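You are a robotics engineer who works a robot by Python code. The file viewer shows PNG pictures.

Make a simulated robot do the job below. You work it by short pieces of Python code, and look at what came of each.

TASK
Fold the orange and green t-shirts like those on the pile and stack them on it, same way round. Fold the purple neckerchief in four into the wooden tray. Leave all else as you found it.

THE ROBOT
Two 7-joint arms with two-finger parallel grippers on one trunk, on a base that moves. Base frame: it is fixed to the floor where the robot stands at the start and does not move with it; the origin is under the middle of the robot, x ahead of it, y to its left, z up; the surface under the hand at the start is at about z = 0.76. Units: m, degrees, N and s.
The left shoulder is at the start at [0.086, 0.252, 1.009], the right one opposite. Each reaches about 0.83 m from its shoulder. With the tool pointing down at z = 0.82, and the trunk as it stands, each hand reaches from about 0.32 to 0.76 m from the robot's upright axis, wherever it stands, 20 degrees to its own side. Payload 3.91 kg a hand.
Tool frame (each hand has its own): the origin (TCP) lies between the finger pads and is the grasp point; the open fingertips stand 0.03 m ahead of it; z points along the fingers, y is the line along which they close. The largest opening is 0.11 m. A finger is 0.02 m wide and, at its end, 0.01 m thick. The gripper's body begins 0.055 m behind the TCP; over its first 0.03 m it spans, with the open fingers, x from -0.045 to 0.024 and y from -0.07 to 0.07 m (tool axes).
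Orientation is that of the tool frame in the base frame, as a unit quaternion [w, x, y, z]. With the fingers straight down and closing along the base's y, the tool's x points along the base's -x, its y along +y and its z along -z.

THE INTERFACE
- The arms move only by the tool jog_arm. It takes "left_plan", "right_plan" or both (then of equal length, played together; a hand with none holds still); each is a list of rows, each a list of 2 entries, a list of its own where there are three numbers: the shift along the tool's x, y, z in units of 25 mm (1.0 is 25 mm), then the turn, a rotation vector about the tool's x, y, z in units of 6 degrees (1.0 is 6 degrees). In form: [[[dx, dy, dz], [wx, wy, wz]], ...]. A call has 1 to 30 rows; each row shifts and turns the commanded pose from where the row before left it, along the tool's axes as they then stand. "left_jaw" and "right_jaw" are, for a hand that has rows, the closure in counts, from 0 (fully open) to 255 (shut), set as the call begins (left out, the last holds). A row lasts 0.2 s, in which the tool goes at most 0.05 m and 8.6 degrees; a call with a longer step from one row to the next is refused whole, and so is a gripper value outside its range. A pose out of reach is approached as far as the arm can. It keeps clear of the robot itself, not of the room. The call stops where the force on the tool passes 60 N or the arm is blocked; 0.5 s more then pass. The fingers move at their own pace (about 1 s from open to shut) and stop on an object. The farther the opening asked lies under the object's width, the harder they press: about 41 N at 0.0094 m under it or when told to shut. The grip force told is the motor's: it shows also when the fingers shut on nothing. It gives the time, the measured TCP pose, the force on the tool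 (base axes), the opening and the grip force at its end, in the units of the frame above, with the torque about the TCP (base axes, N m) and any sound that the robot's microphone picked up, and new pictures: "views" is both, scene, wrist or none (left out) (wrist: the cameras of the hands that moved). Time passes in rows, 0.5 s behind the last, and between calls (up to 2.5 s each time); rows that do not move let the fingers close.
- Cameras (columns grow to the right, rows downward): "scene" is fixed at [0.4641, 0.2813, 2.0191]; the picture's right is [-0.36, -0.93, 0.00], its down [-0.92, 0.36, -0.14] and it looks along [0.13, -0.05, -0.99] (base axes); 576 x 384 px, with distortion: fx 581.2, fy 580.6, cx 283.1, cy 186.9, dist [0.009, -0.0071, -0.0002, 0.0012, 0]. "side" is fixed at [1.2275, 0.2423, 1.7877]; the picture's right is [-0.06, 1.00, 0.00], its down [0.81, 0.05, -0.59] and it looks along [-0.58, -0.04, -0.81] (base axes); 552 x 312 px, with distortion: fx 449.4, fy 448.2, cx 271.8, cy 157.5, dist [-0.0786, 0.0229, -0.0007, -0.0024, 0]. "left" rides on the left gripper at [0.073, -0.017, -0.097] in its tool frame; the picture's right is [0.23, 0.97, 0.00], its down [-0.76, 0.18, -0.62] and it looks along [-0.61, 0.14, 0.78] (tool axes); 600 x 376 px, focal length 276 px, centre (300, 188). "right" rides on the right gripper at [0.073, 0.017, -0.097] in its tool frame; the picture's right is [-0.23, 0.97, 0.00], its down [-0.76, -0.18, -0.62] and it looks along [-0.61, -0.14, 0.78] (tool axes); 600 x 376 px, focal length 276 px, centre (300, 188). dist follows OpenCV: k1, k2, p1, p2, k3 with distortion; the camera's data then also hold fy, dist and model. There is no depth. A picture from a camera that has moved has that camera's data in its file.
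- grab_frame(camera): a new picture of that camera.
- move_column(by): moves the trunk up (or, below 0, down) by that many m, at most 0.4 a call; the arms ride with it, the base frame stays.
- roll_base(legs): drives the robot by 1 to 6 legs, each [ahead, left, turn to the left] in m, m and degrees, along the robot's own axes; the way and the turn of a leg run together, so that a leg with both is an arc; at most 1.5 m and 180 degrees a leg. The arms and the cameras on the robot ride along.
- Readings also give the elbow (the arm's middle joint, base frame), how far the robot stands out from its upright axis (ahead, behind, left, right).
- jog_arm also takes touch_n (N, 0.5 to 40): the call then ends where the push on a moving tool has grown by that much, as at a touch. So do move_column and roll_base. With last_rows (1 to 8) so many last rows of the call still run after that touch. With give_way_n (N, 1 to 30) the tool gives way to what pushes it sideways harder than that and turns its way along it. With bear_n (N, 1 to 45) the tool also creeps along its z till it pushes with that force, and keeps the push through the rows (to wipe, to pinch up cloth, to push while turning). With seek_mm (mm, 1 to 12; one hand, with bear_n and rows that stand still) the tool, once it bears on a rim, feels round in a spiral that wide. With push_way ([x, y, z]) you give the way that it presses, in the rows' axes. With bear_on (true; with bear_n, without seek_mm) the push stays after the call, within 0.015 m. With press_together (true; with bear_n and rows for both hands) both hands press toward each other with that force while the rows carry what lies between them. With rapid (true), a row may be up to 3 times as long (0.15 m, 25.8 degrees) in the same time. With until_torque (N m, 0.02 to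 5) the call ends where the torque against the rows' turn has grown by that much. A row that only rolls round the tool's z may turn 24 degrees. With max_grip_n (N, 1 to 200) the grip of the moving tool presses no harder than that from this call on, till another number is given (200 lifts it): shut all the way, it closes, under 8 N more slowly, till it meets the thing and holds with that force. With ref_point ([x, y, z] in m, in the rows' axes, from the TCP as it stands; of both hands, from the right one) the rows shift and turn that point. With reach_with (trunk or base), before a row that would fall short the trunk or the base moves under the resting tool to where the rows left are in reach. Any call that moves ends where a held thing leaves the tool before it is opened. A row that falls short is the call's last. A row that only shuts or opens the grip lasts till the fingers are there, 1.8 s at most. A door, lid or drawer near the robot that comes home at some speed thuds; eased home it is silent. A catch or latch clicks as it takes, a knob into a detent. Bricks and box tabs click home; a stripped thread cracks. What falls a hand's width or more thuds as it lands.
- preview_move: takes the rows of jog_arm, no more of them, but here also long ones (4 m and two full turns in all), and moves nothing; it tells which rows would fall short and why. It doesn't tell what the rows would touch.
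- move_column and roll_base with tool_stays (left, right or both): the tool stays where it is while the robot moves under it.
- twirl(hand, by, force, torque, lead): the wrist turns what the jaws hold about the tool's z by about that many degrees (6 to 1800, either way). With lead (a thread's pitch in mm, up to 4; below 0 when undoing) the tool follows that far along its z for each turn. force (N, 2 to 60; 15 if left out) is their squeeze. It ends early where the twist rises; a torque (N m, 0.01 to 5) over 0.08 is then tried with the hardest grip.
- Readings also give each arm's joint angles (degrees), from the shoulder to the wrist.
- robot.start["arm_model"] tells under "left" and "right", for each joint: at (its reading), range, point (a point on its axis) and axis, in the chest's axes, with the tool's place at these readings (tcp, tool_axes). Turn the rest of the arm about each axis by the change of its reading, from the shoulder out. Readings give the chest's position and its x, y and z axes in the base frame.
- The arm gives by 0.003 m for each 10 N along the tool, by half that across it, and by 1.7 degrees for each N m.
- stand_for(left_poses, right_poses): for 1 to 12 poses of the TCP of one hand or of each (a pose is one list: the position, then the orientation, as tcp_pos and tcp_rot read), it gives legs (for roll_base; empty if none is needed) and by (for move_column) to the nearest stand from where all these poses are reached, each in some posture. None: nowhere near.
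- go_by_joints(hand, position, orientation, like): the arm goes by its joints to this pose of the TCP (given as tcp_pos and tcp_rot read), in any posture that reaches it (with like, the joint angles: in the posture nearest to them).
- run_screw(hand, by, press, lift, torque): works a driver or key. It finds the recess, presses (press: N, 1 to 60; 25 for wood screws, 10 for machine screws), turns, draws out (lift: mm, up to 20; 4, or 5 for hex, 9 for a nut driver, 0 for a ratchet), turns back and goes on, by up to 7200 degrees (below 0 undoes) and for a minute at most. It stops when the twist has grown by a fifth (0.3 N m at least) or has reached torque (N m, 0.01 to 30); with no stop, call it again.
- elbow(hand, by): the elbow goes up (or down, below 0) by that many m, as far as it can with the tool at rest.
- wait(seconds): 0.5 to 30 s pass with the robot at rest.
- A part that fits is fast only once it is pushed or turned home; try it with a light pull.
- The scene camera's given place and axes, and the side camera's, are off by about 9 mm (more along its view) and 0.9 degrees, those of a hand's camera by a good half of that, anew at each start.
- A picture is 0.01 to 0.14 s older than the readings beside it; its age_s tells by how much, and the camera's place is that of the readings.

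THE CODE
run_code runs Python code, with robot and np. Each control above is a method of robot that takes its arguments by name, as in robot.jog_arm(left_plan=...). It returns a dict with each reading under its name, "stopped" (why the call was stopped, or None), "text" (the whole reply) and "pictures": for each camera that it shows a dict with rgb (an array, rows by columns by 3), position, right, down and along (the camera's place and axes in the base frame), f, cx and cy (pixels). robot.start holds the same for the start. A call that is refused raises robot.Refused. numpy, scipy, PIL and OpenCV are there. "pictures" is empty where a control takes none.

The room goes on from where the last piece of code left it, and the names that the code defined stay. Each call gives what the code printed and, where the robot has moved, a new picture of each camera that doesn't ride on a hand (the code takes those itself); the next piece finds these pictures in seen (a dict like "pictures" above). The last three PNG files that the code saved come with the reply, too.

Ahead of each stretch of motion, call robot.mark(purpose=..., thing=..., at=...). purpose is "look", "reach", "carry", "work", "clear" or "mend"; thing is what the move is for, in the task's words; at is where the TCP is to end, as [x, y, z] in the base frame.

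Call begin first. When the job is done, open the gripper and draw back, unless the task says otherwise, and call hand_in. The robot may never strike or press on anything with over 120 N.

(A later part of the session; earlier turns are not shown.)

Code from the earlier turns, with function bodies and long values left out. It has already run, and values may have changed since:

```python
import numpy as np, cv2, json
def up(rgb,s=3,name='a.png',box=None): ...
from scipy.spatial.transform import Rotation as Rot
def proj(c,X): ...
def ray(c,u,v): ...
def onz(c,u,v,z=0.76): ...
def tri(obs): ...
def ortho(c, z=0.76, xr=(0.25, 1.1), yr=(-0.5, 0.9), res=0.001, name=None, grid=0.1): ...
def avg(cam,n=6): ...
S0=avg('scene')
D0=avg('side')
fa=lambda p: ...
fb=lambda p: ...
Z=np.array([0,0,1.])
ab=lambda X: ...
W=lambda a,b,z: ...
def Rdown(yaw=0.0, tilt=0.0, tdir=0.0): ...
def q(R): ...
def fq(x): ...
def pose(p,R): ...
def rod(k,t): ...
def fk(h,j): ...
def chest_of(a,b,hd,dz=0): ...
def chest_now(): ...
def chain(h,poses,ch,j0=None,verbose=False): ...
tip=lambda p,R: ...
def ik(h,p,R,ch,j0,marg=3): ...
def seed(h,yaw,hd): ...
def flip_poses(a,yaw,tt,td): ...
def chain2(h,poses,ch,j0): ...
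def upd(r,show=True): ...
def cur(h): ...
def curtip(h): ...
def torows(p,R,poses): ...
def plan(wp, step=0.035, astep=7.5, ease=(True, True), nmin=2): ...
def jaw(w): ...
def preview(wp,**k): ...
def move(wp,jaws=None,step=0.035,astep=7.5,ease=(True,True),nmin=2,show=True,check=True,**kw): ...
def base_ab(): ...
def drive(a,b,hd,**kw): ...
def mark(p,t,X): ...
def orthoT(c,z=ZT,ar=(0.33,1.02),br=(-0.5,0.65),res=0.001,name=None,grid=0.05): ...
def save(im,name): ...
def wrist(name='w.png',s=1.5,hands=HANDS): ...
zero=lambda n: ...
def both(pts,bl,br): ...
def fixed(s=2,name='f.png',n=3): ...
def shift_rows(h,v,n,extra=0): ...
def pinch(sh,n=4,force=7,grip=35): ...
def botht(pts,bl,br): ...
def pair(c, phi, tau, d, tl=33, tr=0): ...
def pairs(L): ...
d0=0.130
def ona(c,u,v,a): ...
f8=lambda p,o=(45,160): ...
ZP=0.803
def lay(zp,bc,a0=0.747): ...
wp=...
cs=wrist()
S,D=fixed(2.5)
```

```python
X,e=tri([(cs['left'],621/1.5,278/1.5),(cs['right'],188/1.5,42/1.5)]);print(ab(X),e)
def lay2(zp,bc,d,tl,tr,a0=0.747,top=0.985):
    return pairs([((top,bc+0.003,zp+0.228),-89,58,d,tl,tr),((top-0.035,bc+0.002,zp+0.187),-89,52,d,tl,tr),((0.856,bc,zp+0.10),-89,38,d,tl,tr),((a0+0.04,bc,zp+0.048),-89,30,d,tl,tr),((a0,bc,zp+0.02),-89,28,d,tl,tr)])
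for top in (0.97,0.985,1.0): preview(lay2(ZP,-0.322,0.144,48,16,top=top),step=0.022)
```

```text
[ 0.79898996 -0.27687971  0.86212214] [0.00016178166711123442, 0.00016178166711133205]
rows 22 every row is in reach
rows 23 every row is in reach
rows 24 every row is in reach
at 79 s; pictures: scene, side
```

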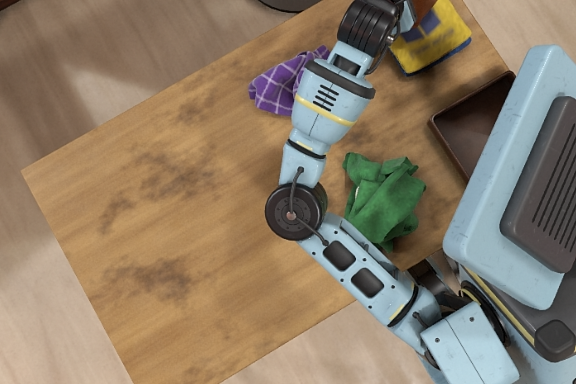

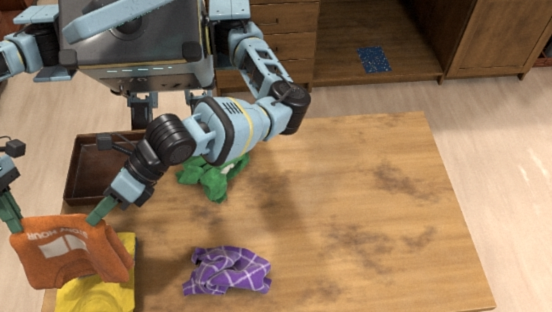

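```python
mark('carry','orange t-shirt',W(0.73,-0.322,ZP+0.04))
r=move(lay2(ZP,-0.322,0.143,48,16,top=0.99),step=0.022)
cs=wrist()
S,D=fixed(2.5)
k=dict(ar=(0.68,1.0),br=(-0.48,-0.16),res=0.0006,grid=0.02)
save(np.vstack([np.hstack([orthoT(S,0.82,**k),orthoT(D,0.82,**k),orthoT(D0,0.80,**k)]),np.hstack([orthoT(cs['left'],0.82,**k),orthoT(cs['right'],0.82,**k),orthoT(S0,0.80,**k)])]),'o.png')
wrist();up(D['rgb'],6,'fd.png',(0,150,220,312))
```

```text
t=84.4 stopped=None
 left tip(ab) [ 0.7462 -0.2501  0.8261] w 0.0053 g 38 F(ab) [-0.1 -0.6 -0.3] j [ 109   33  -79  106 -109   42  -28]
 right tip(ab) [ 0.7483 -0.3929  0.8249] w 0.0058 g 38 F(ab) [0.5 0.8 0.1] j [ 128   52  -93  116 -107   61  -27]
  left joints allow a turn about the tool's z of: [230.0, -240.0]
  right joints allow a turn about the tool's z of: [200.0, -150.0]
  stops so far: 1
at 84 s; pictures: scene, side, o.png, w.png, fd.png
```

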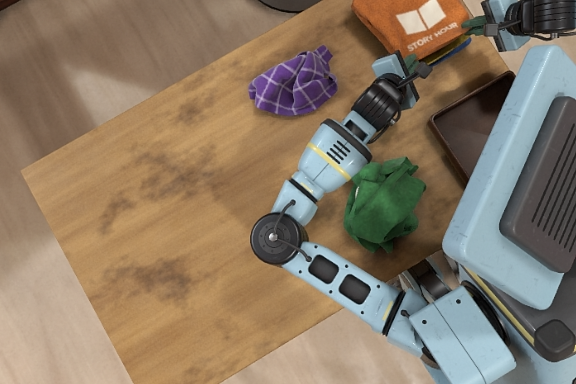

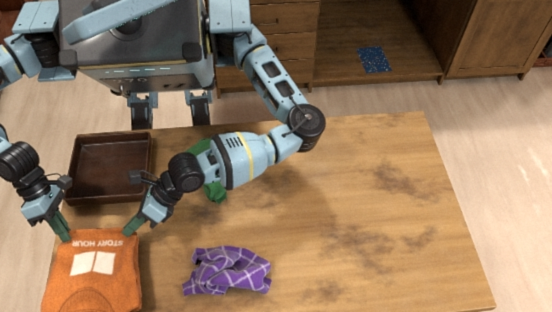

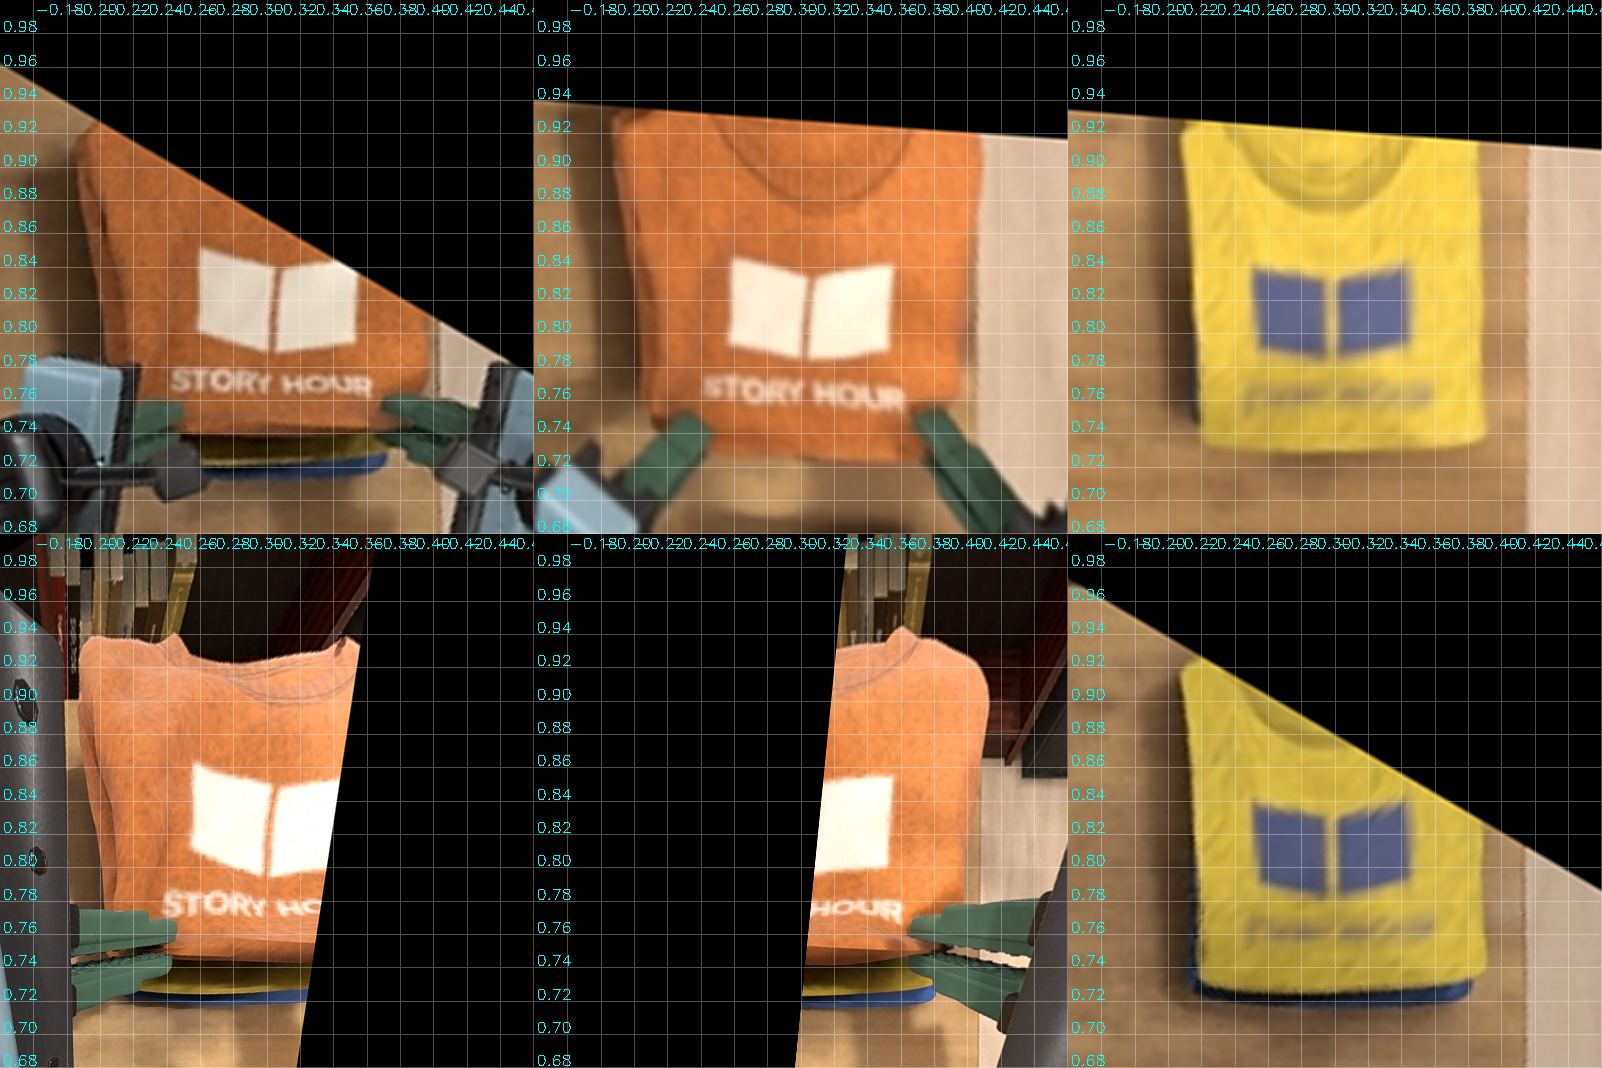

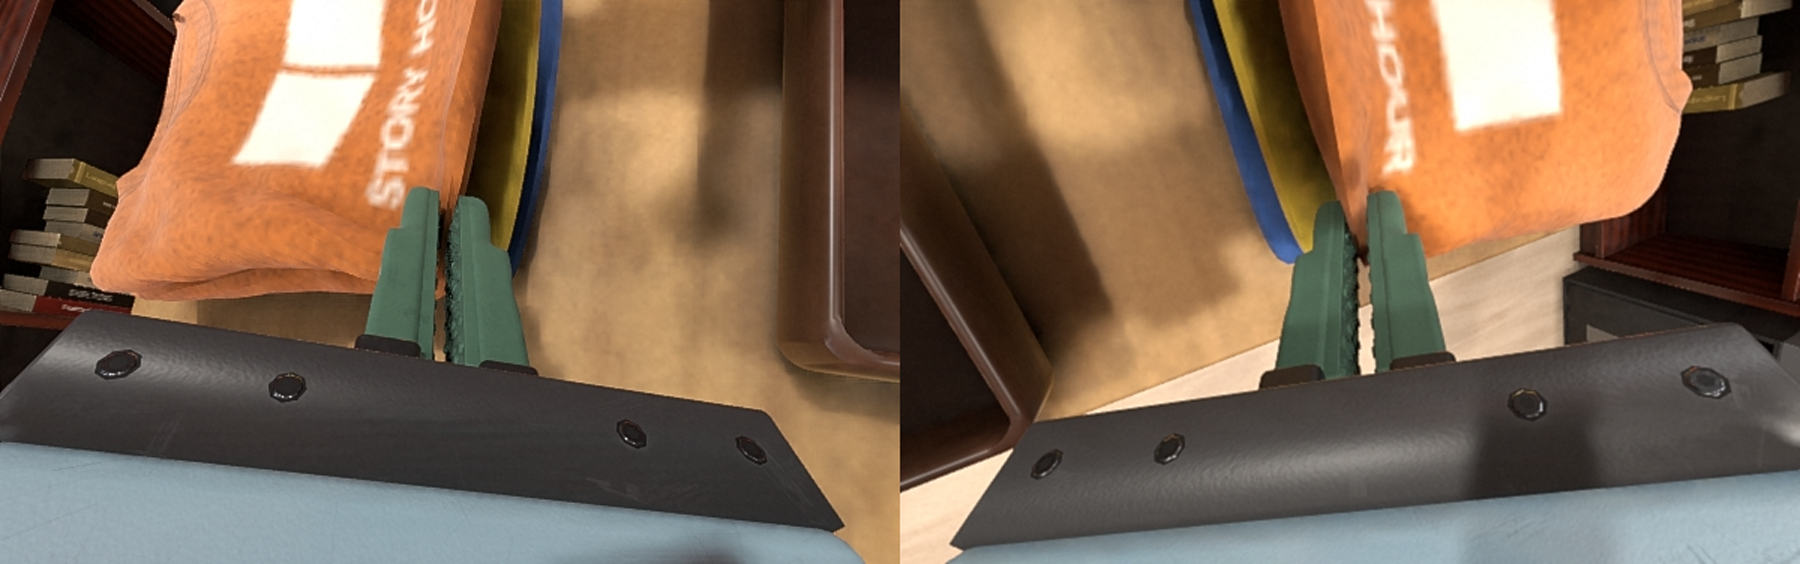

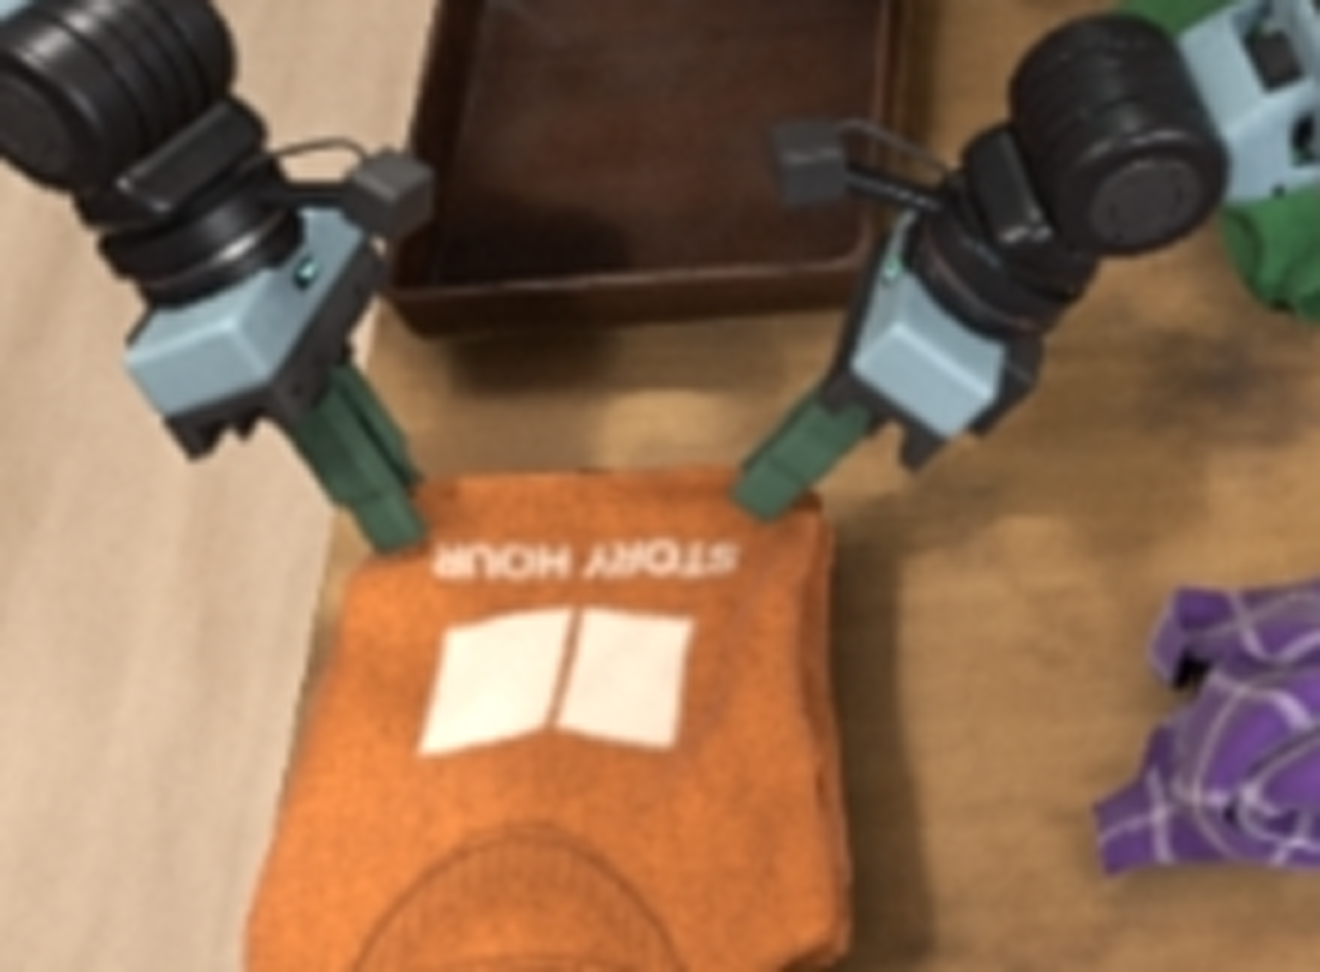

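```python
mark('mend','orange t-shirt',W(0.72,0.30,ZP+0.29))
r=move(pairs([((0.775,-0.32,ZP+0.09),-89,30,0.14,44,14),((0.80,-0.30,ZP+0.21),-89,34,0.138,36,14),((0.78,-0.27,ZP+0.27),-90,38,0.136,30,14)]),step=0.03,astep=5,show=False)
r=drive(0.11,0.33,0)
cs=wrist()
S,D=fixed(2.5)
```

```text
t=92.6 stopped=None
 left tip(ab) [0.7172 0.3627 1.0758] w 0.0051 g 38 F(ab) [-0.3 -0.2 -0.8] j [141  29 -73  96 -95  71 -28]
 right tip(ab) [0.7191 0.225  1.0725] w 0.0058 g 39 F(ab) [ 0.   0.3 -0.1] j [150  37 -82  99 -93  79 -30]
  stops so far: 1
base [0.113 0.342 0.6  ] [0.62, 0.32, 0.46, 0.5]
at 93 s; pictures: scene, side, w.png, fs.png, fd.png
```

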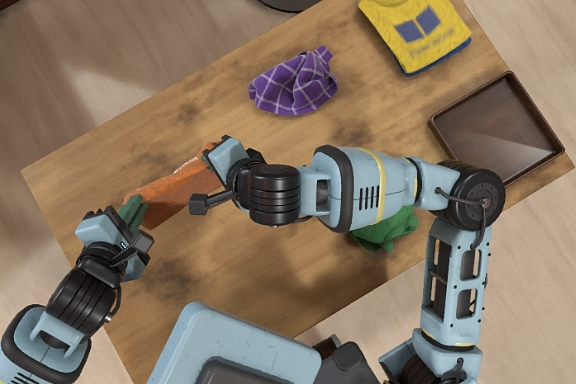

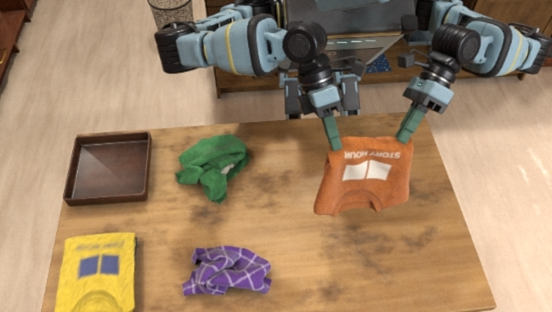

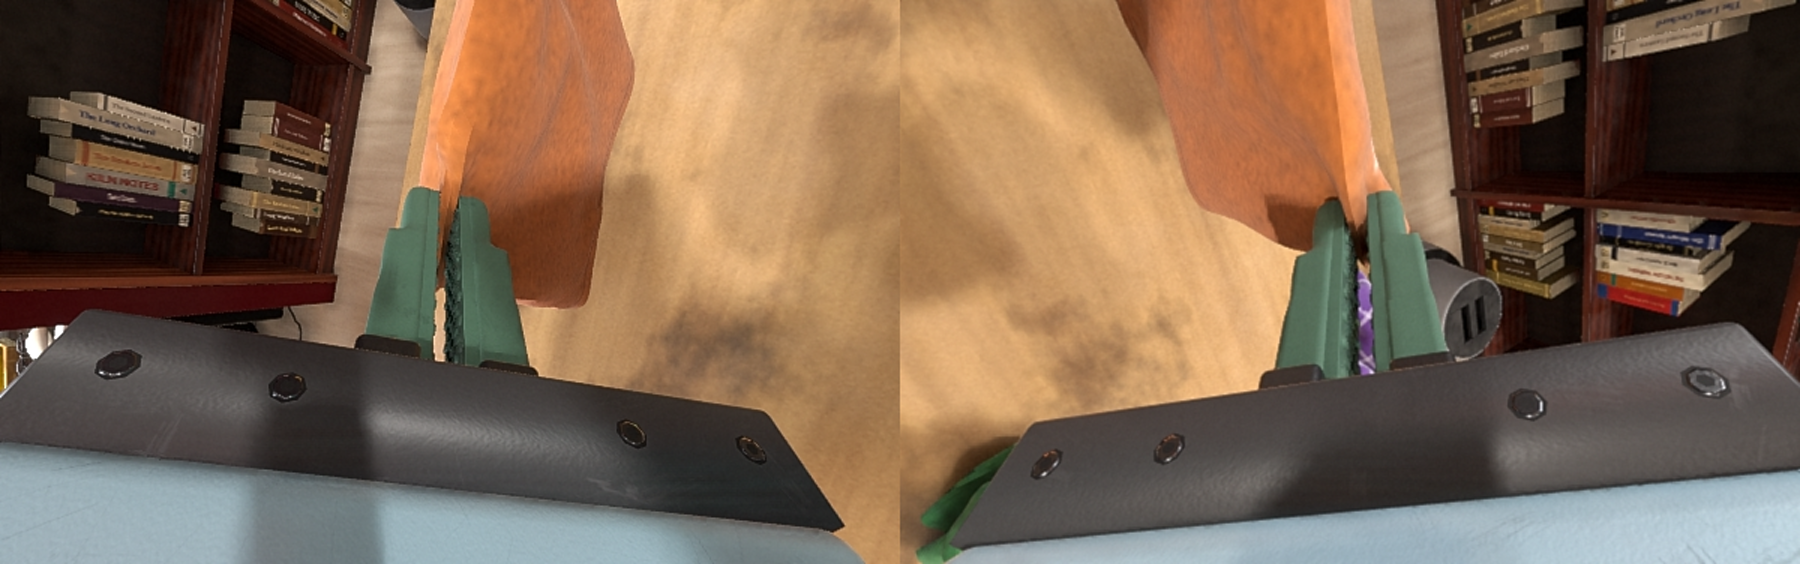

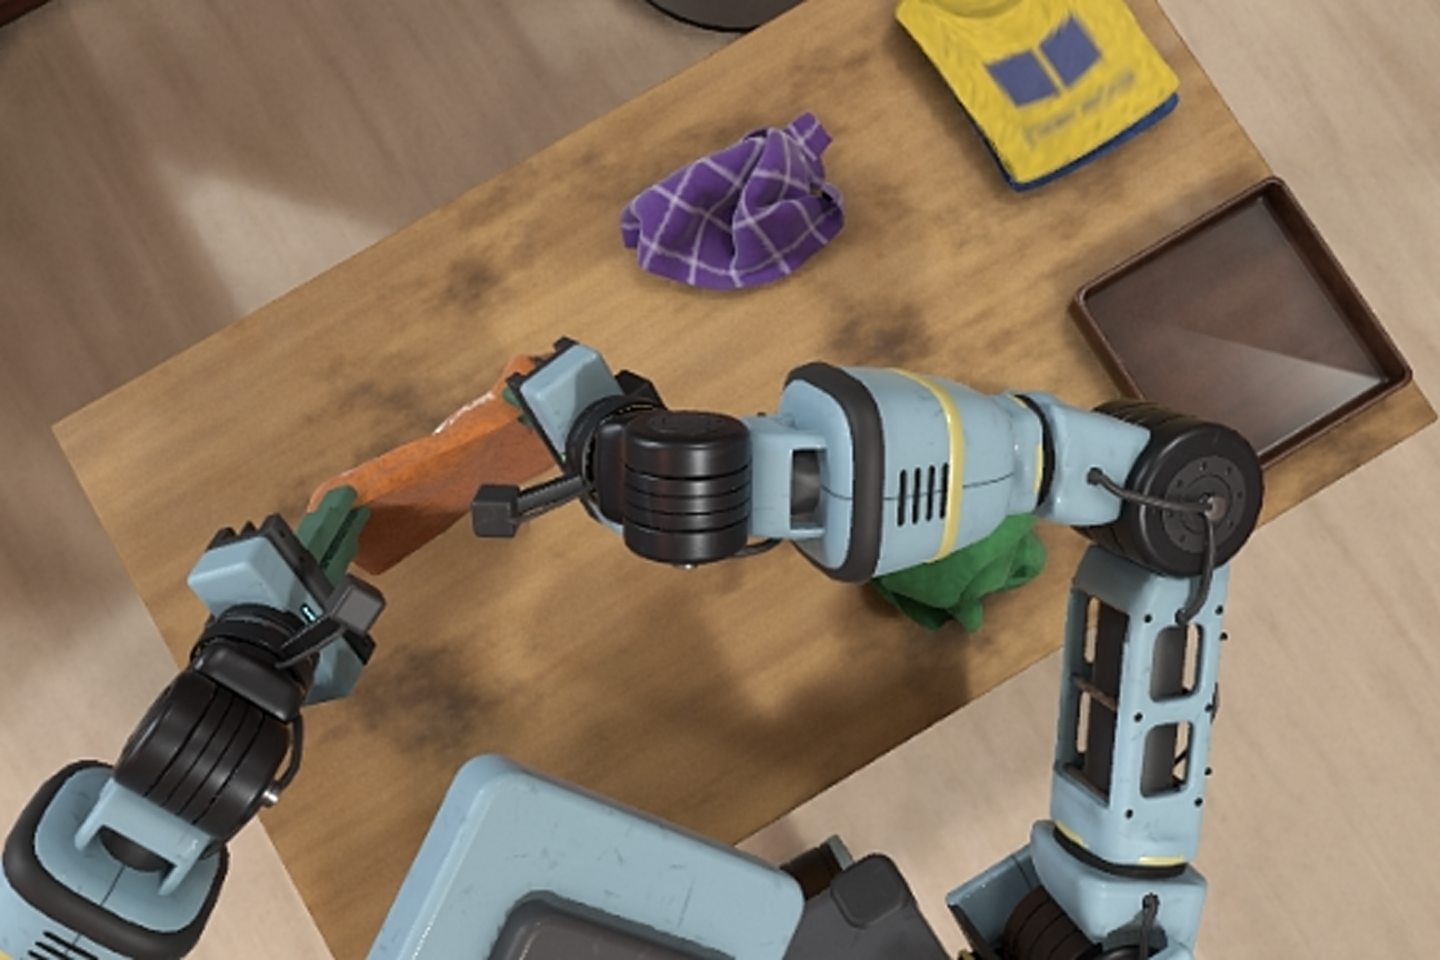

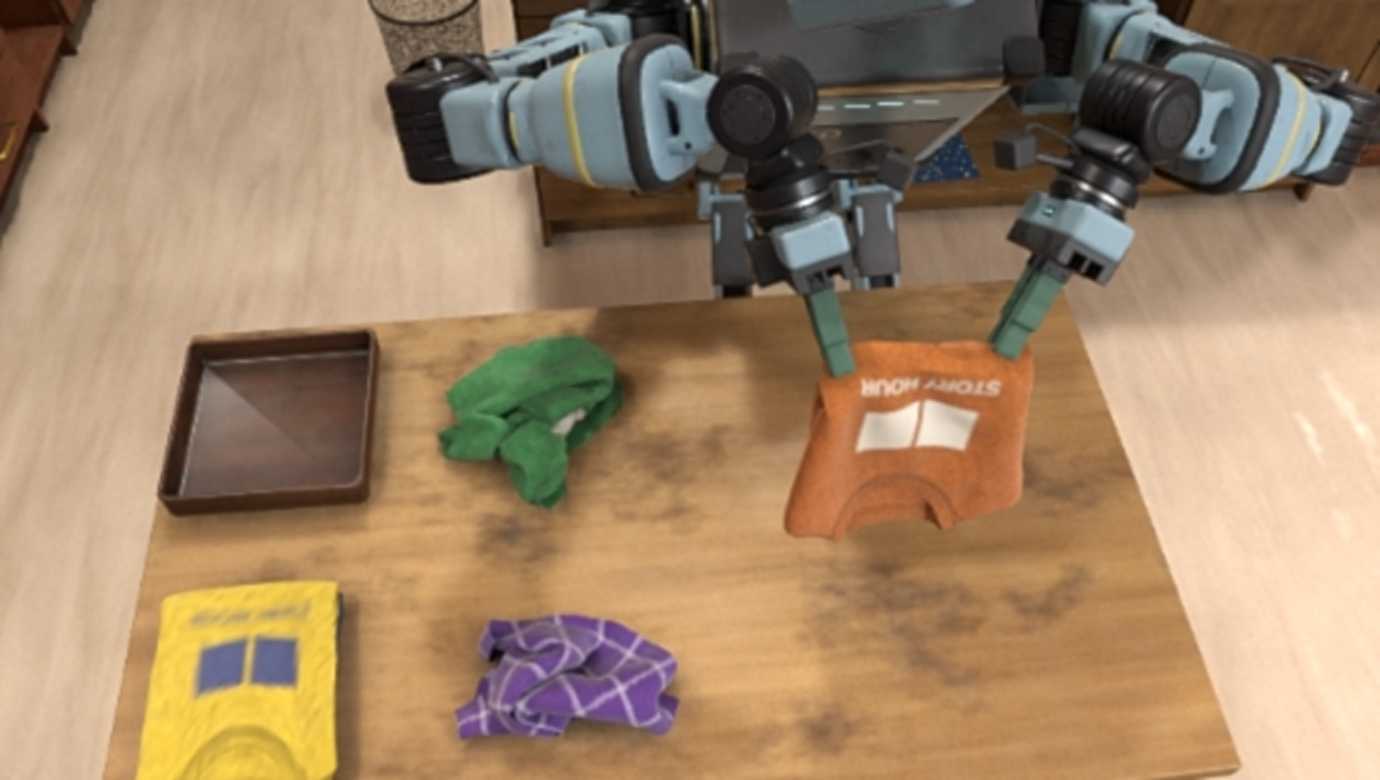

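```python
def Rpt(h,d,t,roll=0):
    # fingers point toward table direction d, t degrees up from straight down; camera on top, jaws level (plus roll)
    return Rdown((180 if h=='left' else -180)+d,t,d)*Rot.from_euler('z',roll,degrees=True)
pl,Rl=curtip('left'),cur('left')[1];pr,Rr=curtip('right'),cur('right')[1]
Rtop=pair((0,0,0),-90,62,0.1,0,5)[1][1]
wp={'left':[(pl-Rl.apply([0,0,0.03]),Rl),(W(0.60,0.50,1.09),Rpt('left',-55,60,30)),(W(0.55,0.55,1.06),Rpt('left',-55,82))],
    'right':[(pr+0.004*Z,Rr),(W(0.72,0.25,1.17),Rr),(W(0.73,0.28,1.24),Rtop)]}
preview(wp)
mark('mend','orange t-shirt',W(0.71,0.28,1.25))
r=upd(robot.jog_arm(left_plan=zero(1),left_jaw=jaw(0.05)),False)
r=move(wp,step=0.03)
cs=wrist()
S,D=fixed(2.5)
```

```text
rows 12 every row is in reach
t=97.3 stopped=None
 left tip(ab) [0.5501 0.5507 1.0591] w 0.0495 g 0 F(ab) [-0.7  0.5 -0.9] j [113  94 -60 140 -51  20 -24]
 right tip(ab) [0.7301 0.2799 1.2401] w 0.0056 g 38 F(ab) [-0.   0.5 -0.3] j [ 157   20  -72   88 -117   91  -28]
  left joints allow a turn about the tool's z of: [150.0, -310.0]
  right joints allow a turn about the tool's z of: [220.0, -140.0]
  stops so far: 1
at 98 s; pictures: scene, side, w.png, fs.png, fd.png
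```

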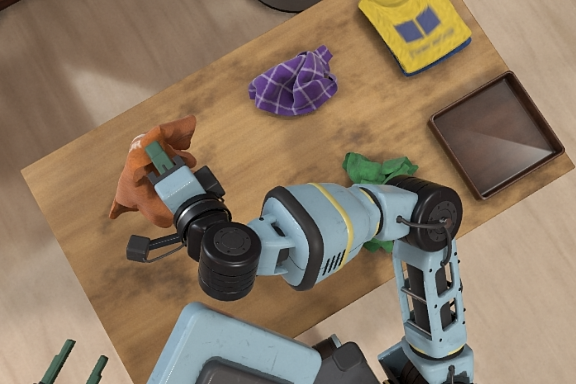

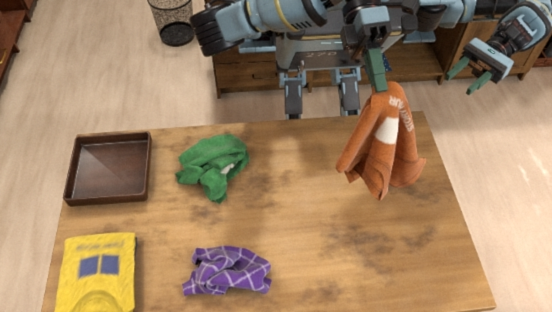

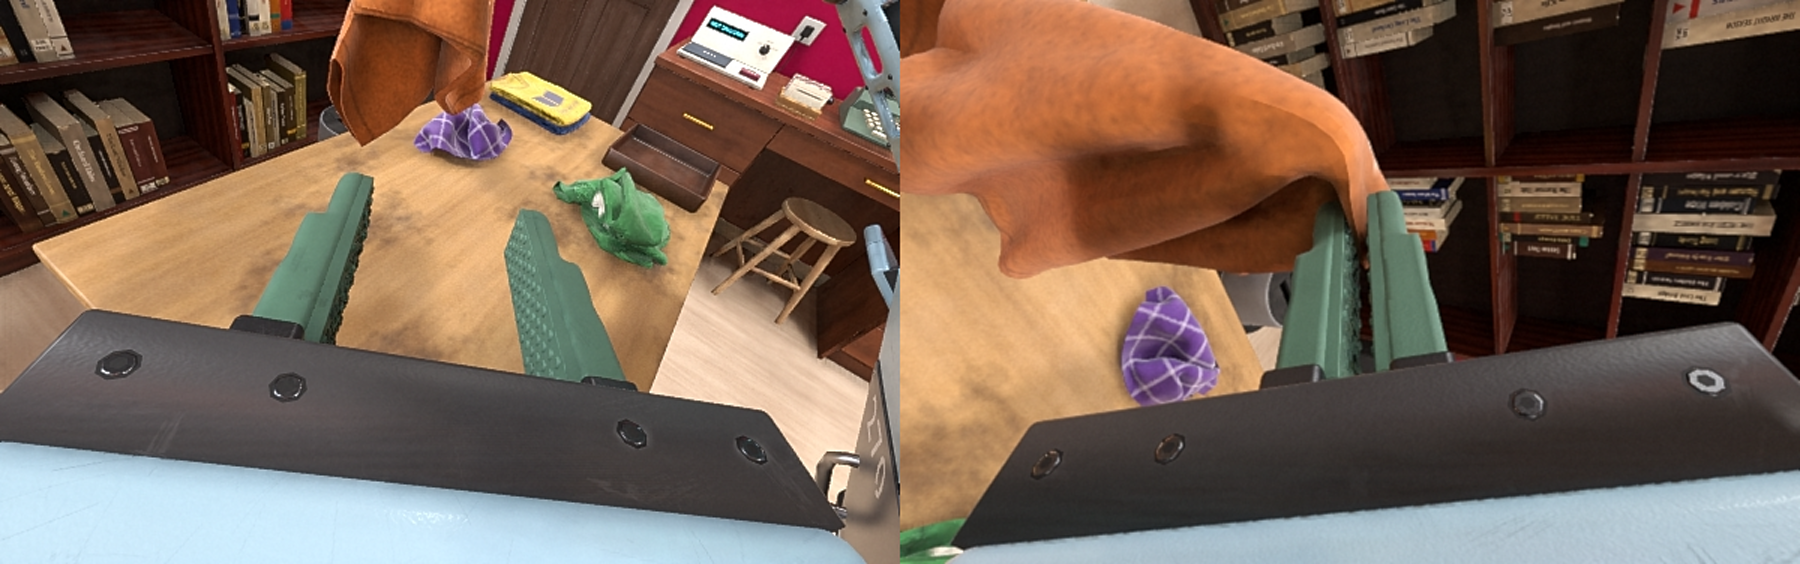

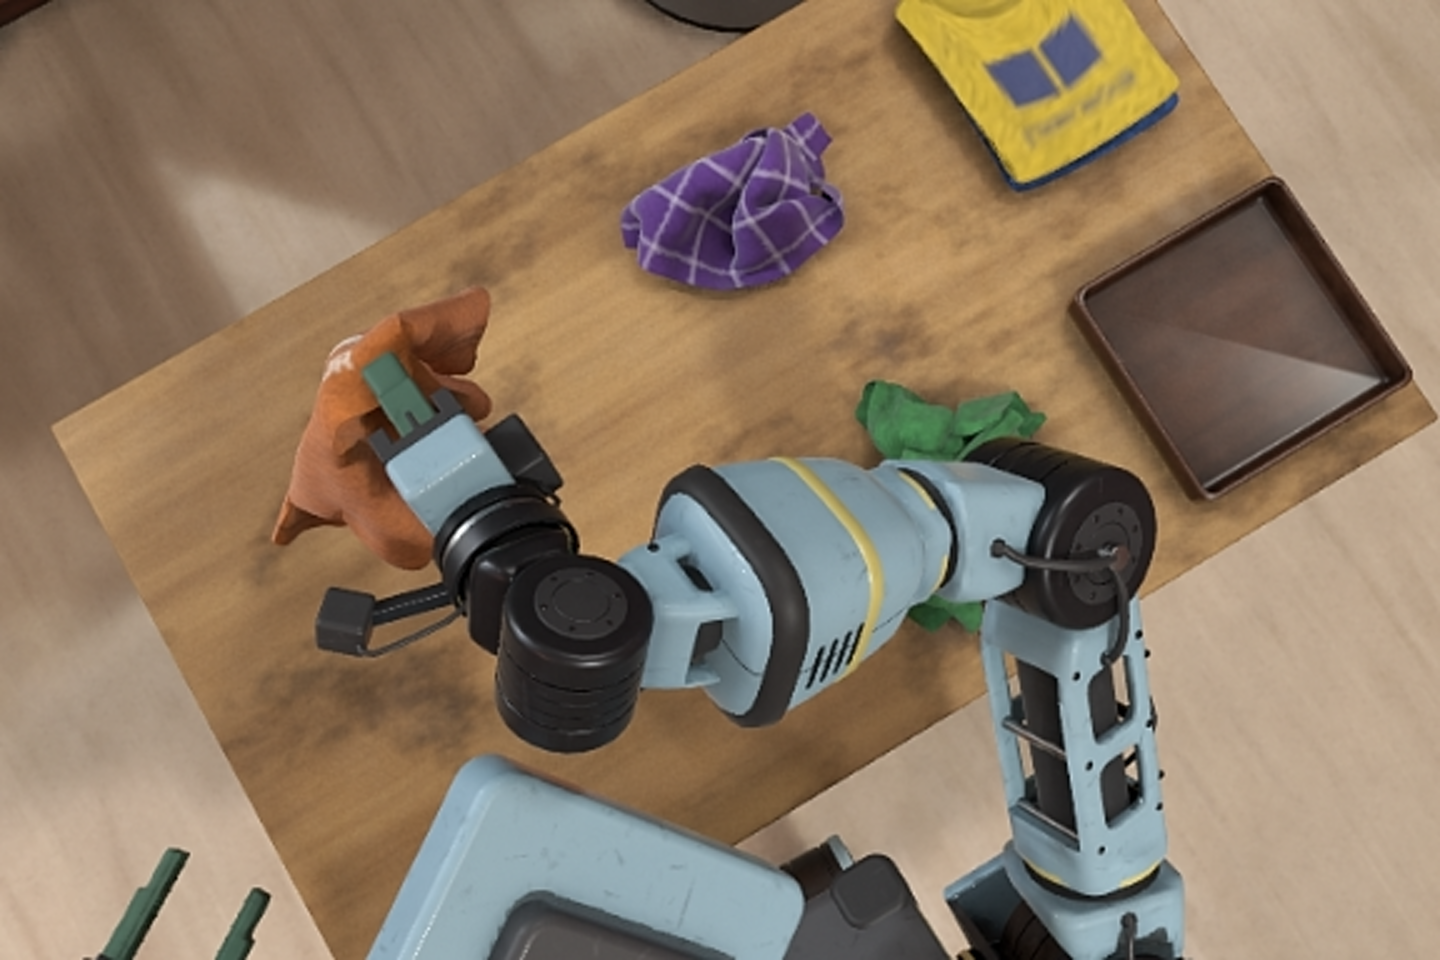

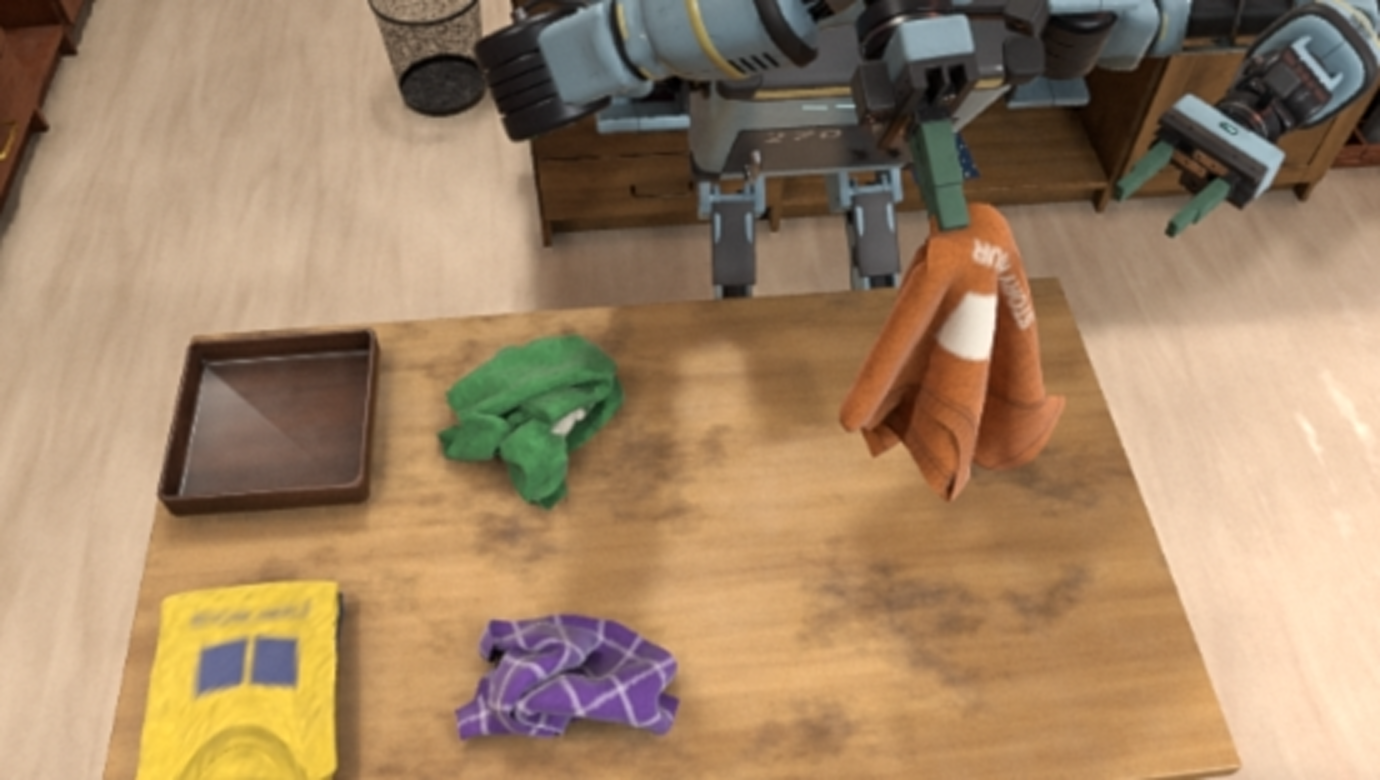

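```python
def gam(im,g=0.75): return (255*(im/255.)**g).astype(np.uint8)
CL=avg('left',4);S=avg('scene',5);D=avg('side',5)
up(gam(CL['rgb']),8,'a.png',(200,0,350,115));up(gam(D['rgb']),8,'b.png',(325,80,440,210));up(gam(S['rgb']),8,'c.png',(100,105,210,240))
print('cuffL',tri([(CL,333/1.5,62/1.5),(D,1063/2.5,398/2.5),(S,277/2.5,543/2.5)]))
def epi(c1,u,v,c2,zs): 
    for z in zs:
        X=onz(c1,u,v,z);print(ab(X).round(3),proj(c2,X[None])[0].round(1))
epi(CL,362/1.5,147/1.5,D,(0.88,0.9,0.92,0.94,0.96))
```

```text
cuffL (array([0.65868567, 0.5332933 , 1.01993689]), [0.009961747604749717, 0.0017262262411106852, 0.008391615915771325])
[0.812 0.315 0.88 ] [372.3 227.5]
[0.789 0.341 0.9  ] [382.6 213.2]
[0.766 0.366 0.92 ] [392.9 198.8]
[0.742 0.391 0.94 ] [403.2 184.5]
[0.719 0.416 0.96 ] [413.5 170.1]
at 101 s; pictures: a.png, b.png, c.png
```

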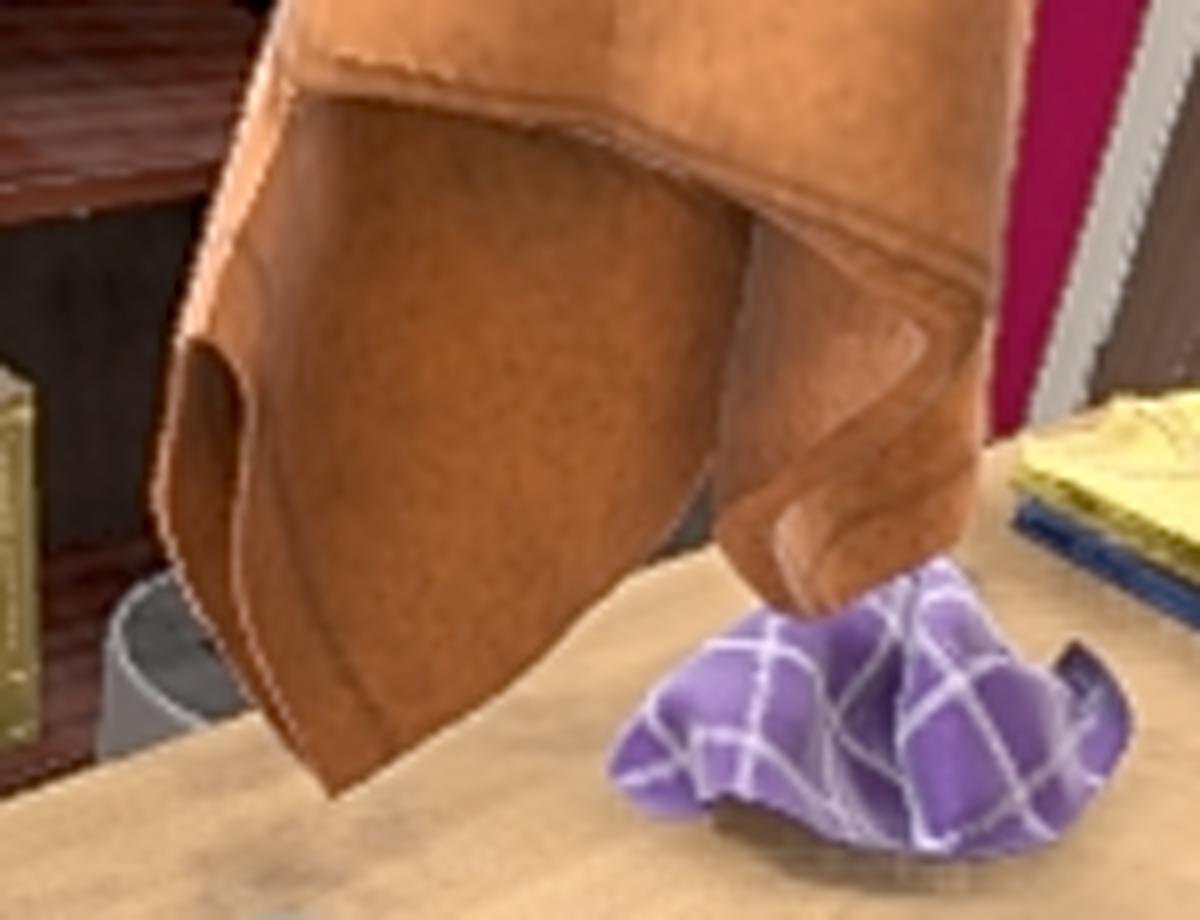

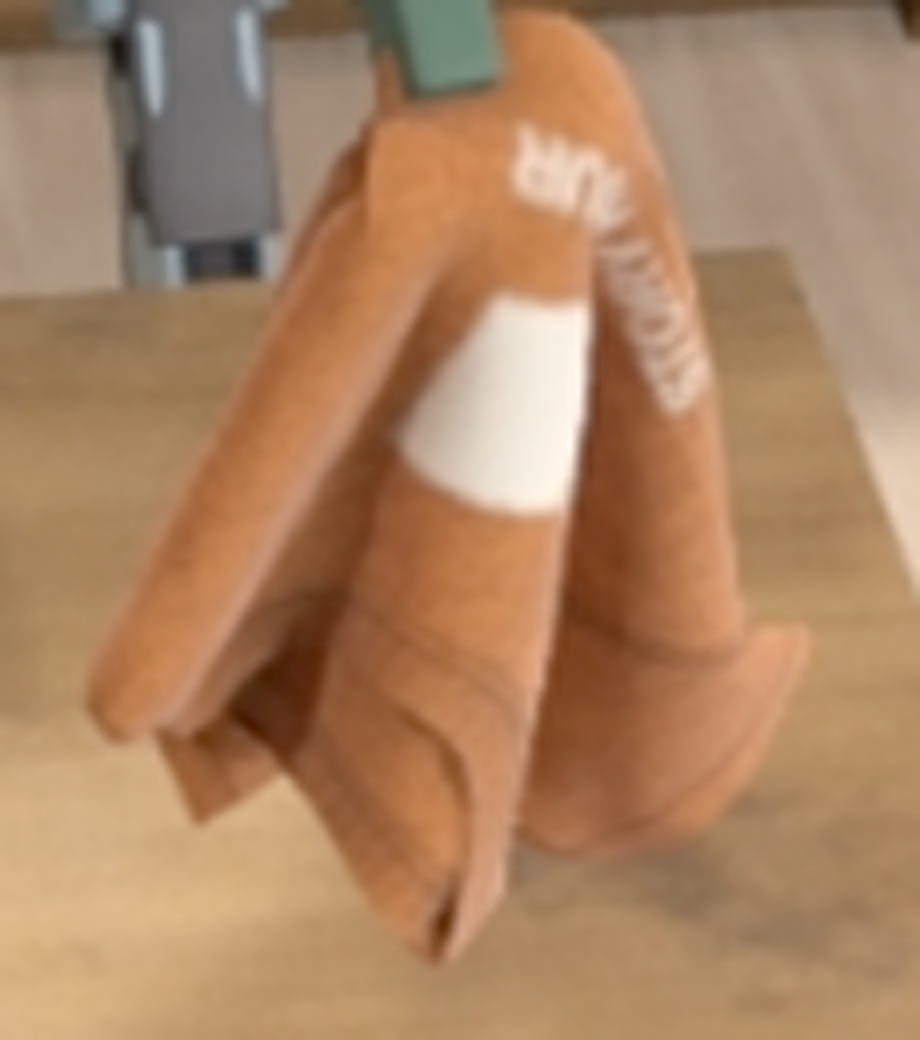

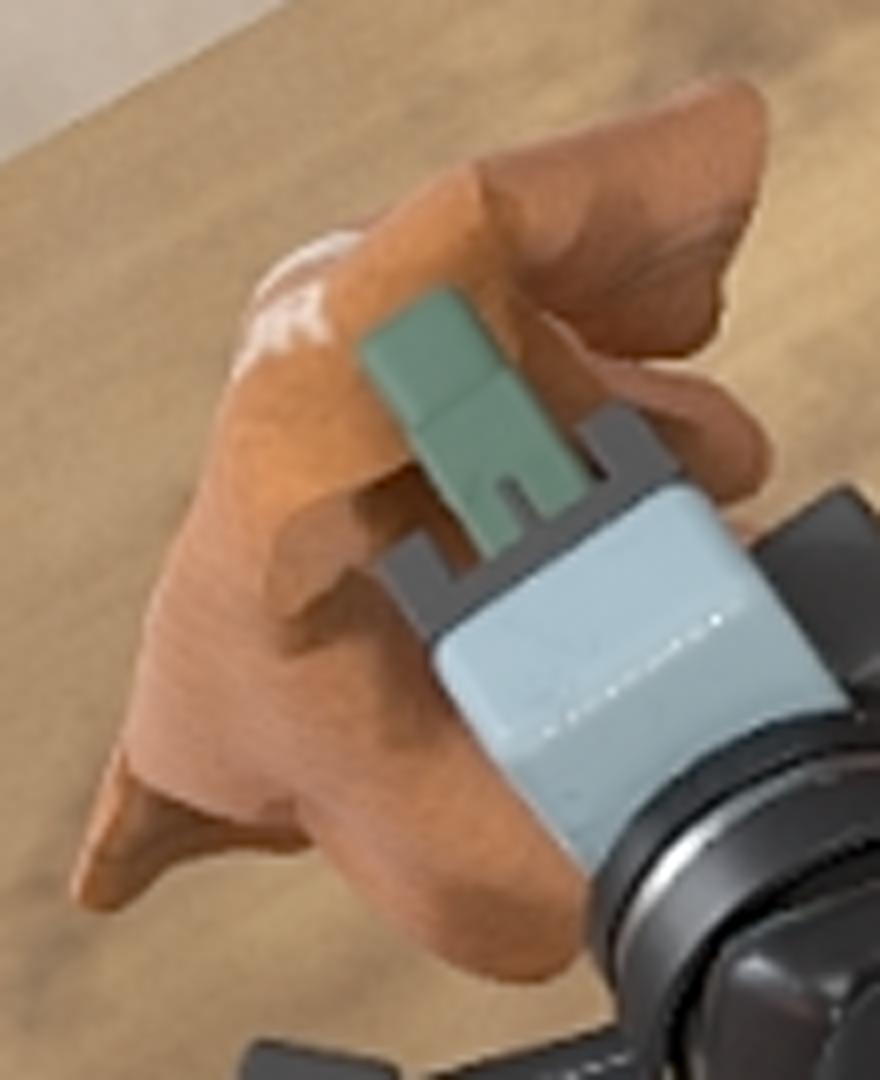

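```python
mark('mend','orange t-shirt',W(0.725,0.42,0.97))
Rg=Rpt('left',-78,85)
r=move({'left':[(W(0.70,0.49,0.975),Rg)]},jaws={'left':0.06})
CL2=avg('left',3);up(gam(CL2['rgb']),2.5,'a.png')
```

```text
t=102.9 stopped=None
 left tip(ab) [0.6992 0.4894 0.9759] w 0.0595 g 0 F(ab) [-0.8  0.4 -1. ] j [102  56 -61  96 -30  45 -70]
 right tip(ab) [0.73   0.2802 1.2401] w 0.0056 g 38 F(ab) [-0.   0.6 -0.1] j [ 157   20  -72   88 -117   91  -28]
  left joints allow a turn about the tool's z of: [120.0, -290.0]
  stops so far: 1
at 103 s; pictures: scene, side, a.png
```

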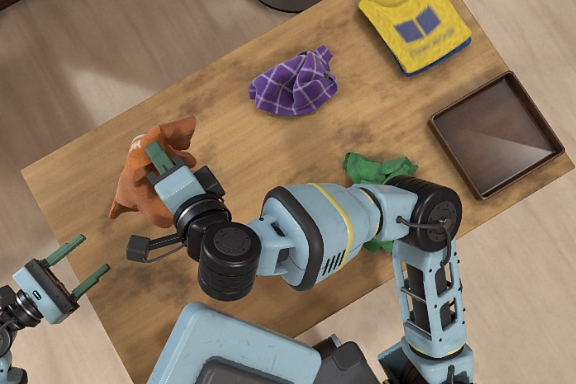

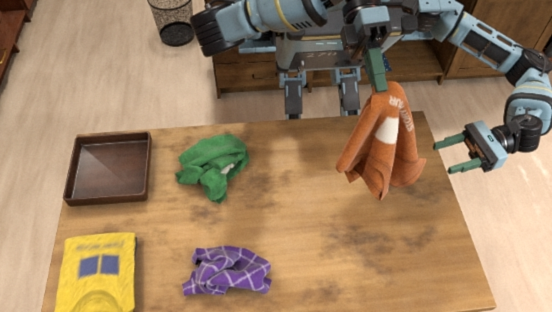

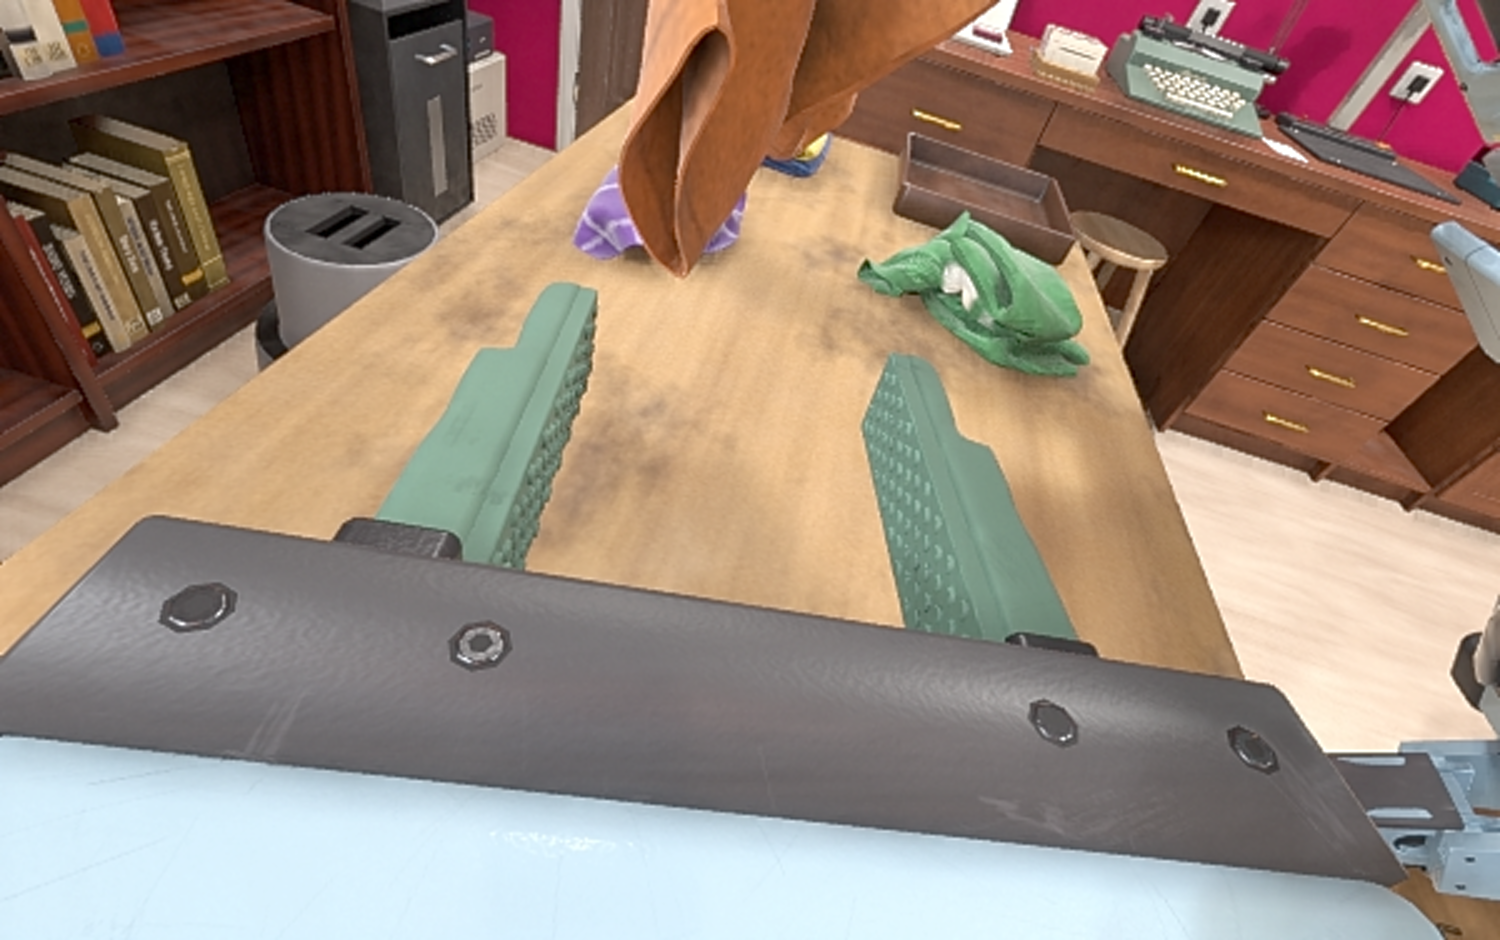

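```python
U,e=tri([(CL2,683/2.5,277/2.5),(CL,241.5,99.7)]);Lc,e2=tri([(CL2,715/2.5,28/2.5),(CL,225,42.2)]);print(ab(U),e,ab(Lc),e2)
u=(Lc-U)/np.linalg.norm(Lc-U)
G=U+0.018*u+Rg.apply([0,0,0.026]);print(ab(G))
assert abs(ab(G)[0]-0.735)<0.03 and abs(ab(G)[1]-0.38)<0.035
mark('mend','orange t-shirt',G)
r=move({'left':[(G-Rg.apply([0,0,0.05]),Rg),(G,Rg)]},step=0.025,show=False)
c1=robot.grab_frame(camera='left')['pictures']['left']
r=upd(robot.jog_arm(left_plan=zero(1),left_jaw=255,max_grip_n=35))
c2=robot.grab_frame(camera='left')['pictures']['left']
up(np.hstack([c1['rgb'],c2['rgb']]),1.5,'a.png')
```

```text
[0.73776593 0.39558753 0.94048522] [0.000553351031501003, 0.0005533510315008913] [0.7326366  0.433616   1.02397684] [0.0010175113267061433, 0.0010175113267059989]
[0.74214627 0.37770193 0.95457448]
t=106.8 stopped=None
 left tip(ab) [0.7434 0.3779 0.9545] w 0.0026 g 41 F(ab) [-0.8  0.3 -1.1] j [106  39 -68  88 -36  36 -68]
 right tip(ab) [0.7301 0.2801 1.24  ] w 0.0056 g 38 F(ab) [-0.1  0.6 -0.2] j [ 157   20  -72   88 -117   91  -28]
  left_mean force: [-0.91, 0.38, -1.03]
  right_mean force: [-0.18, 0.55, -0.25]
  left joints allow a turn about the tool's z of: [120.0, -300.0]
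  stops so far: 1
at 107 s; pictures: scene, side, a.png
```

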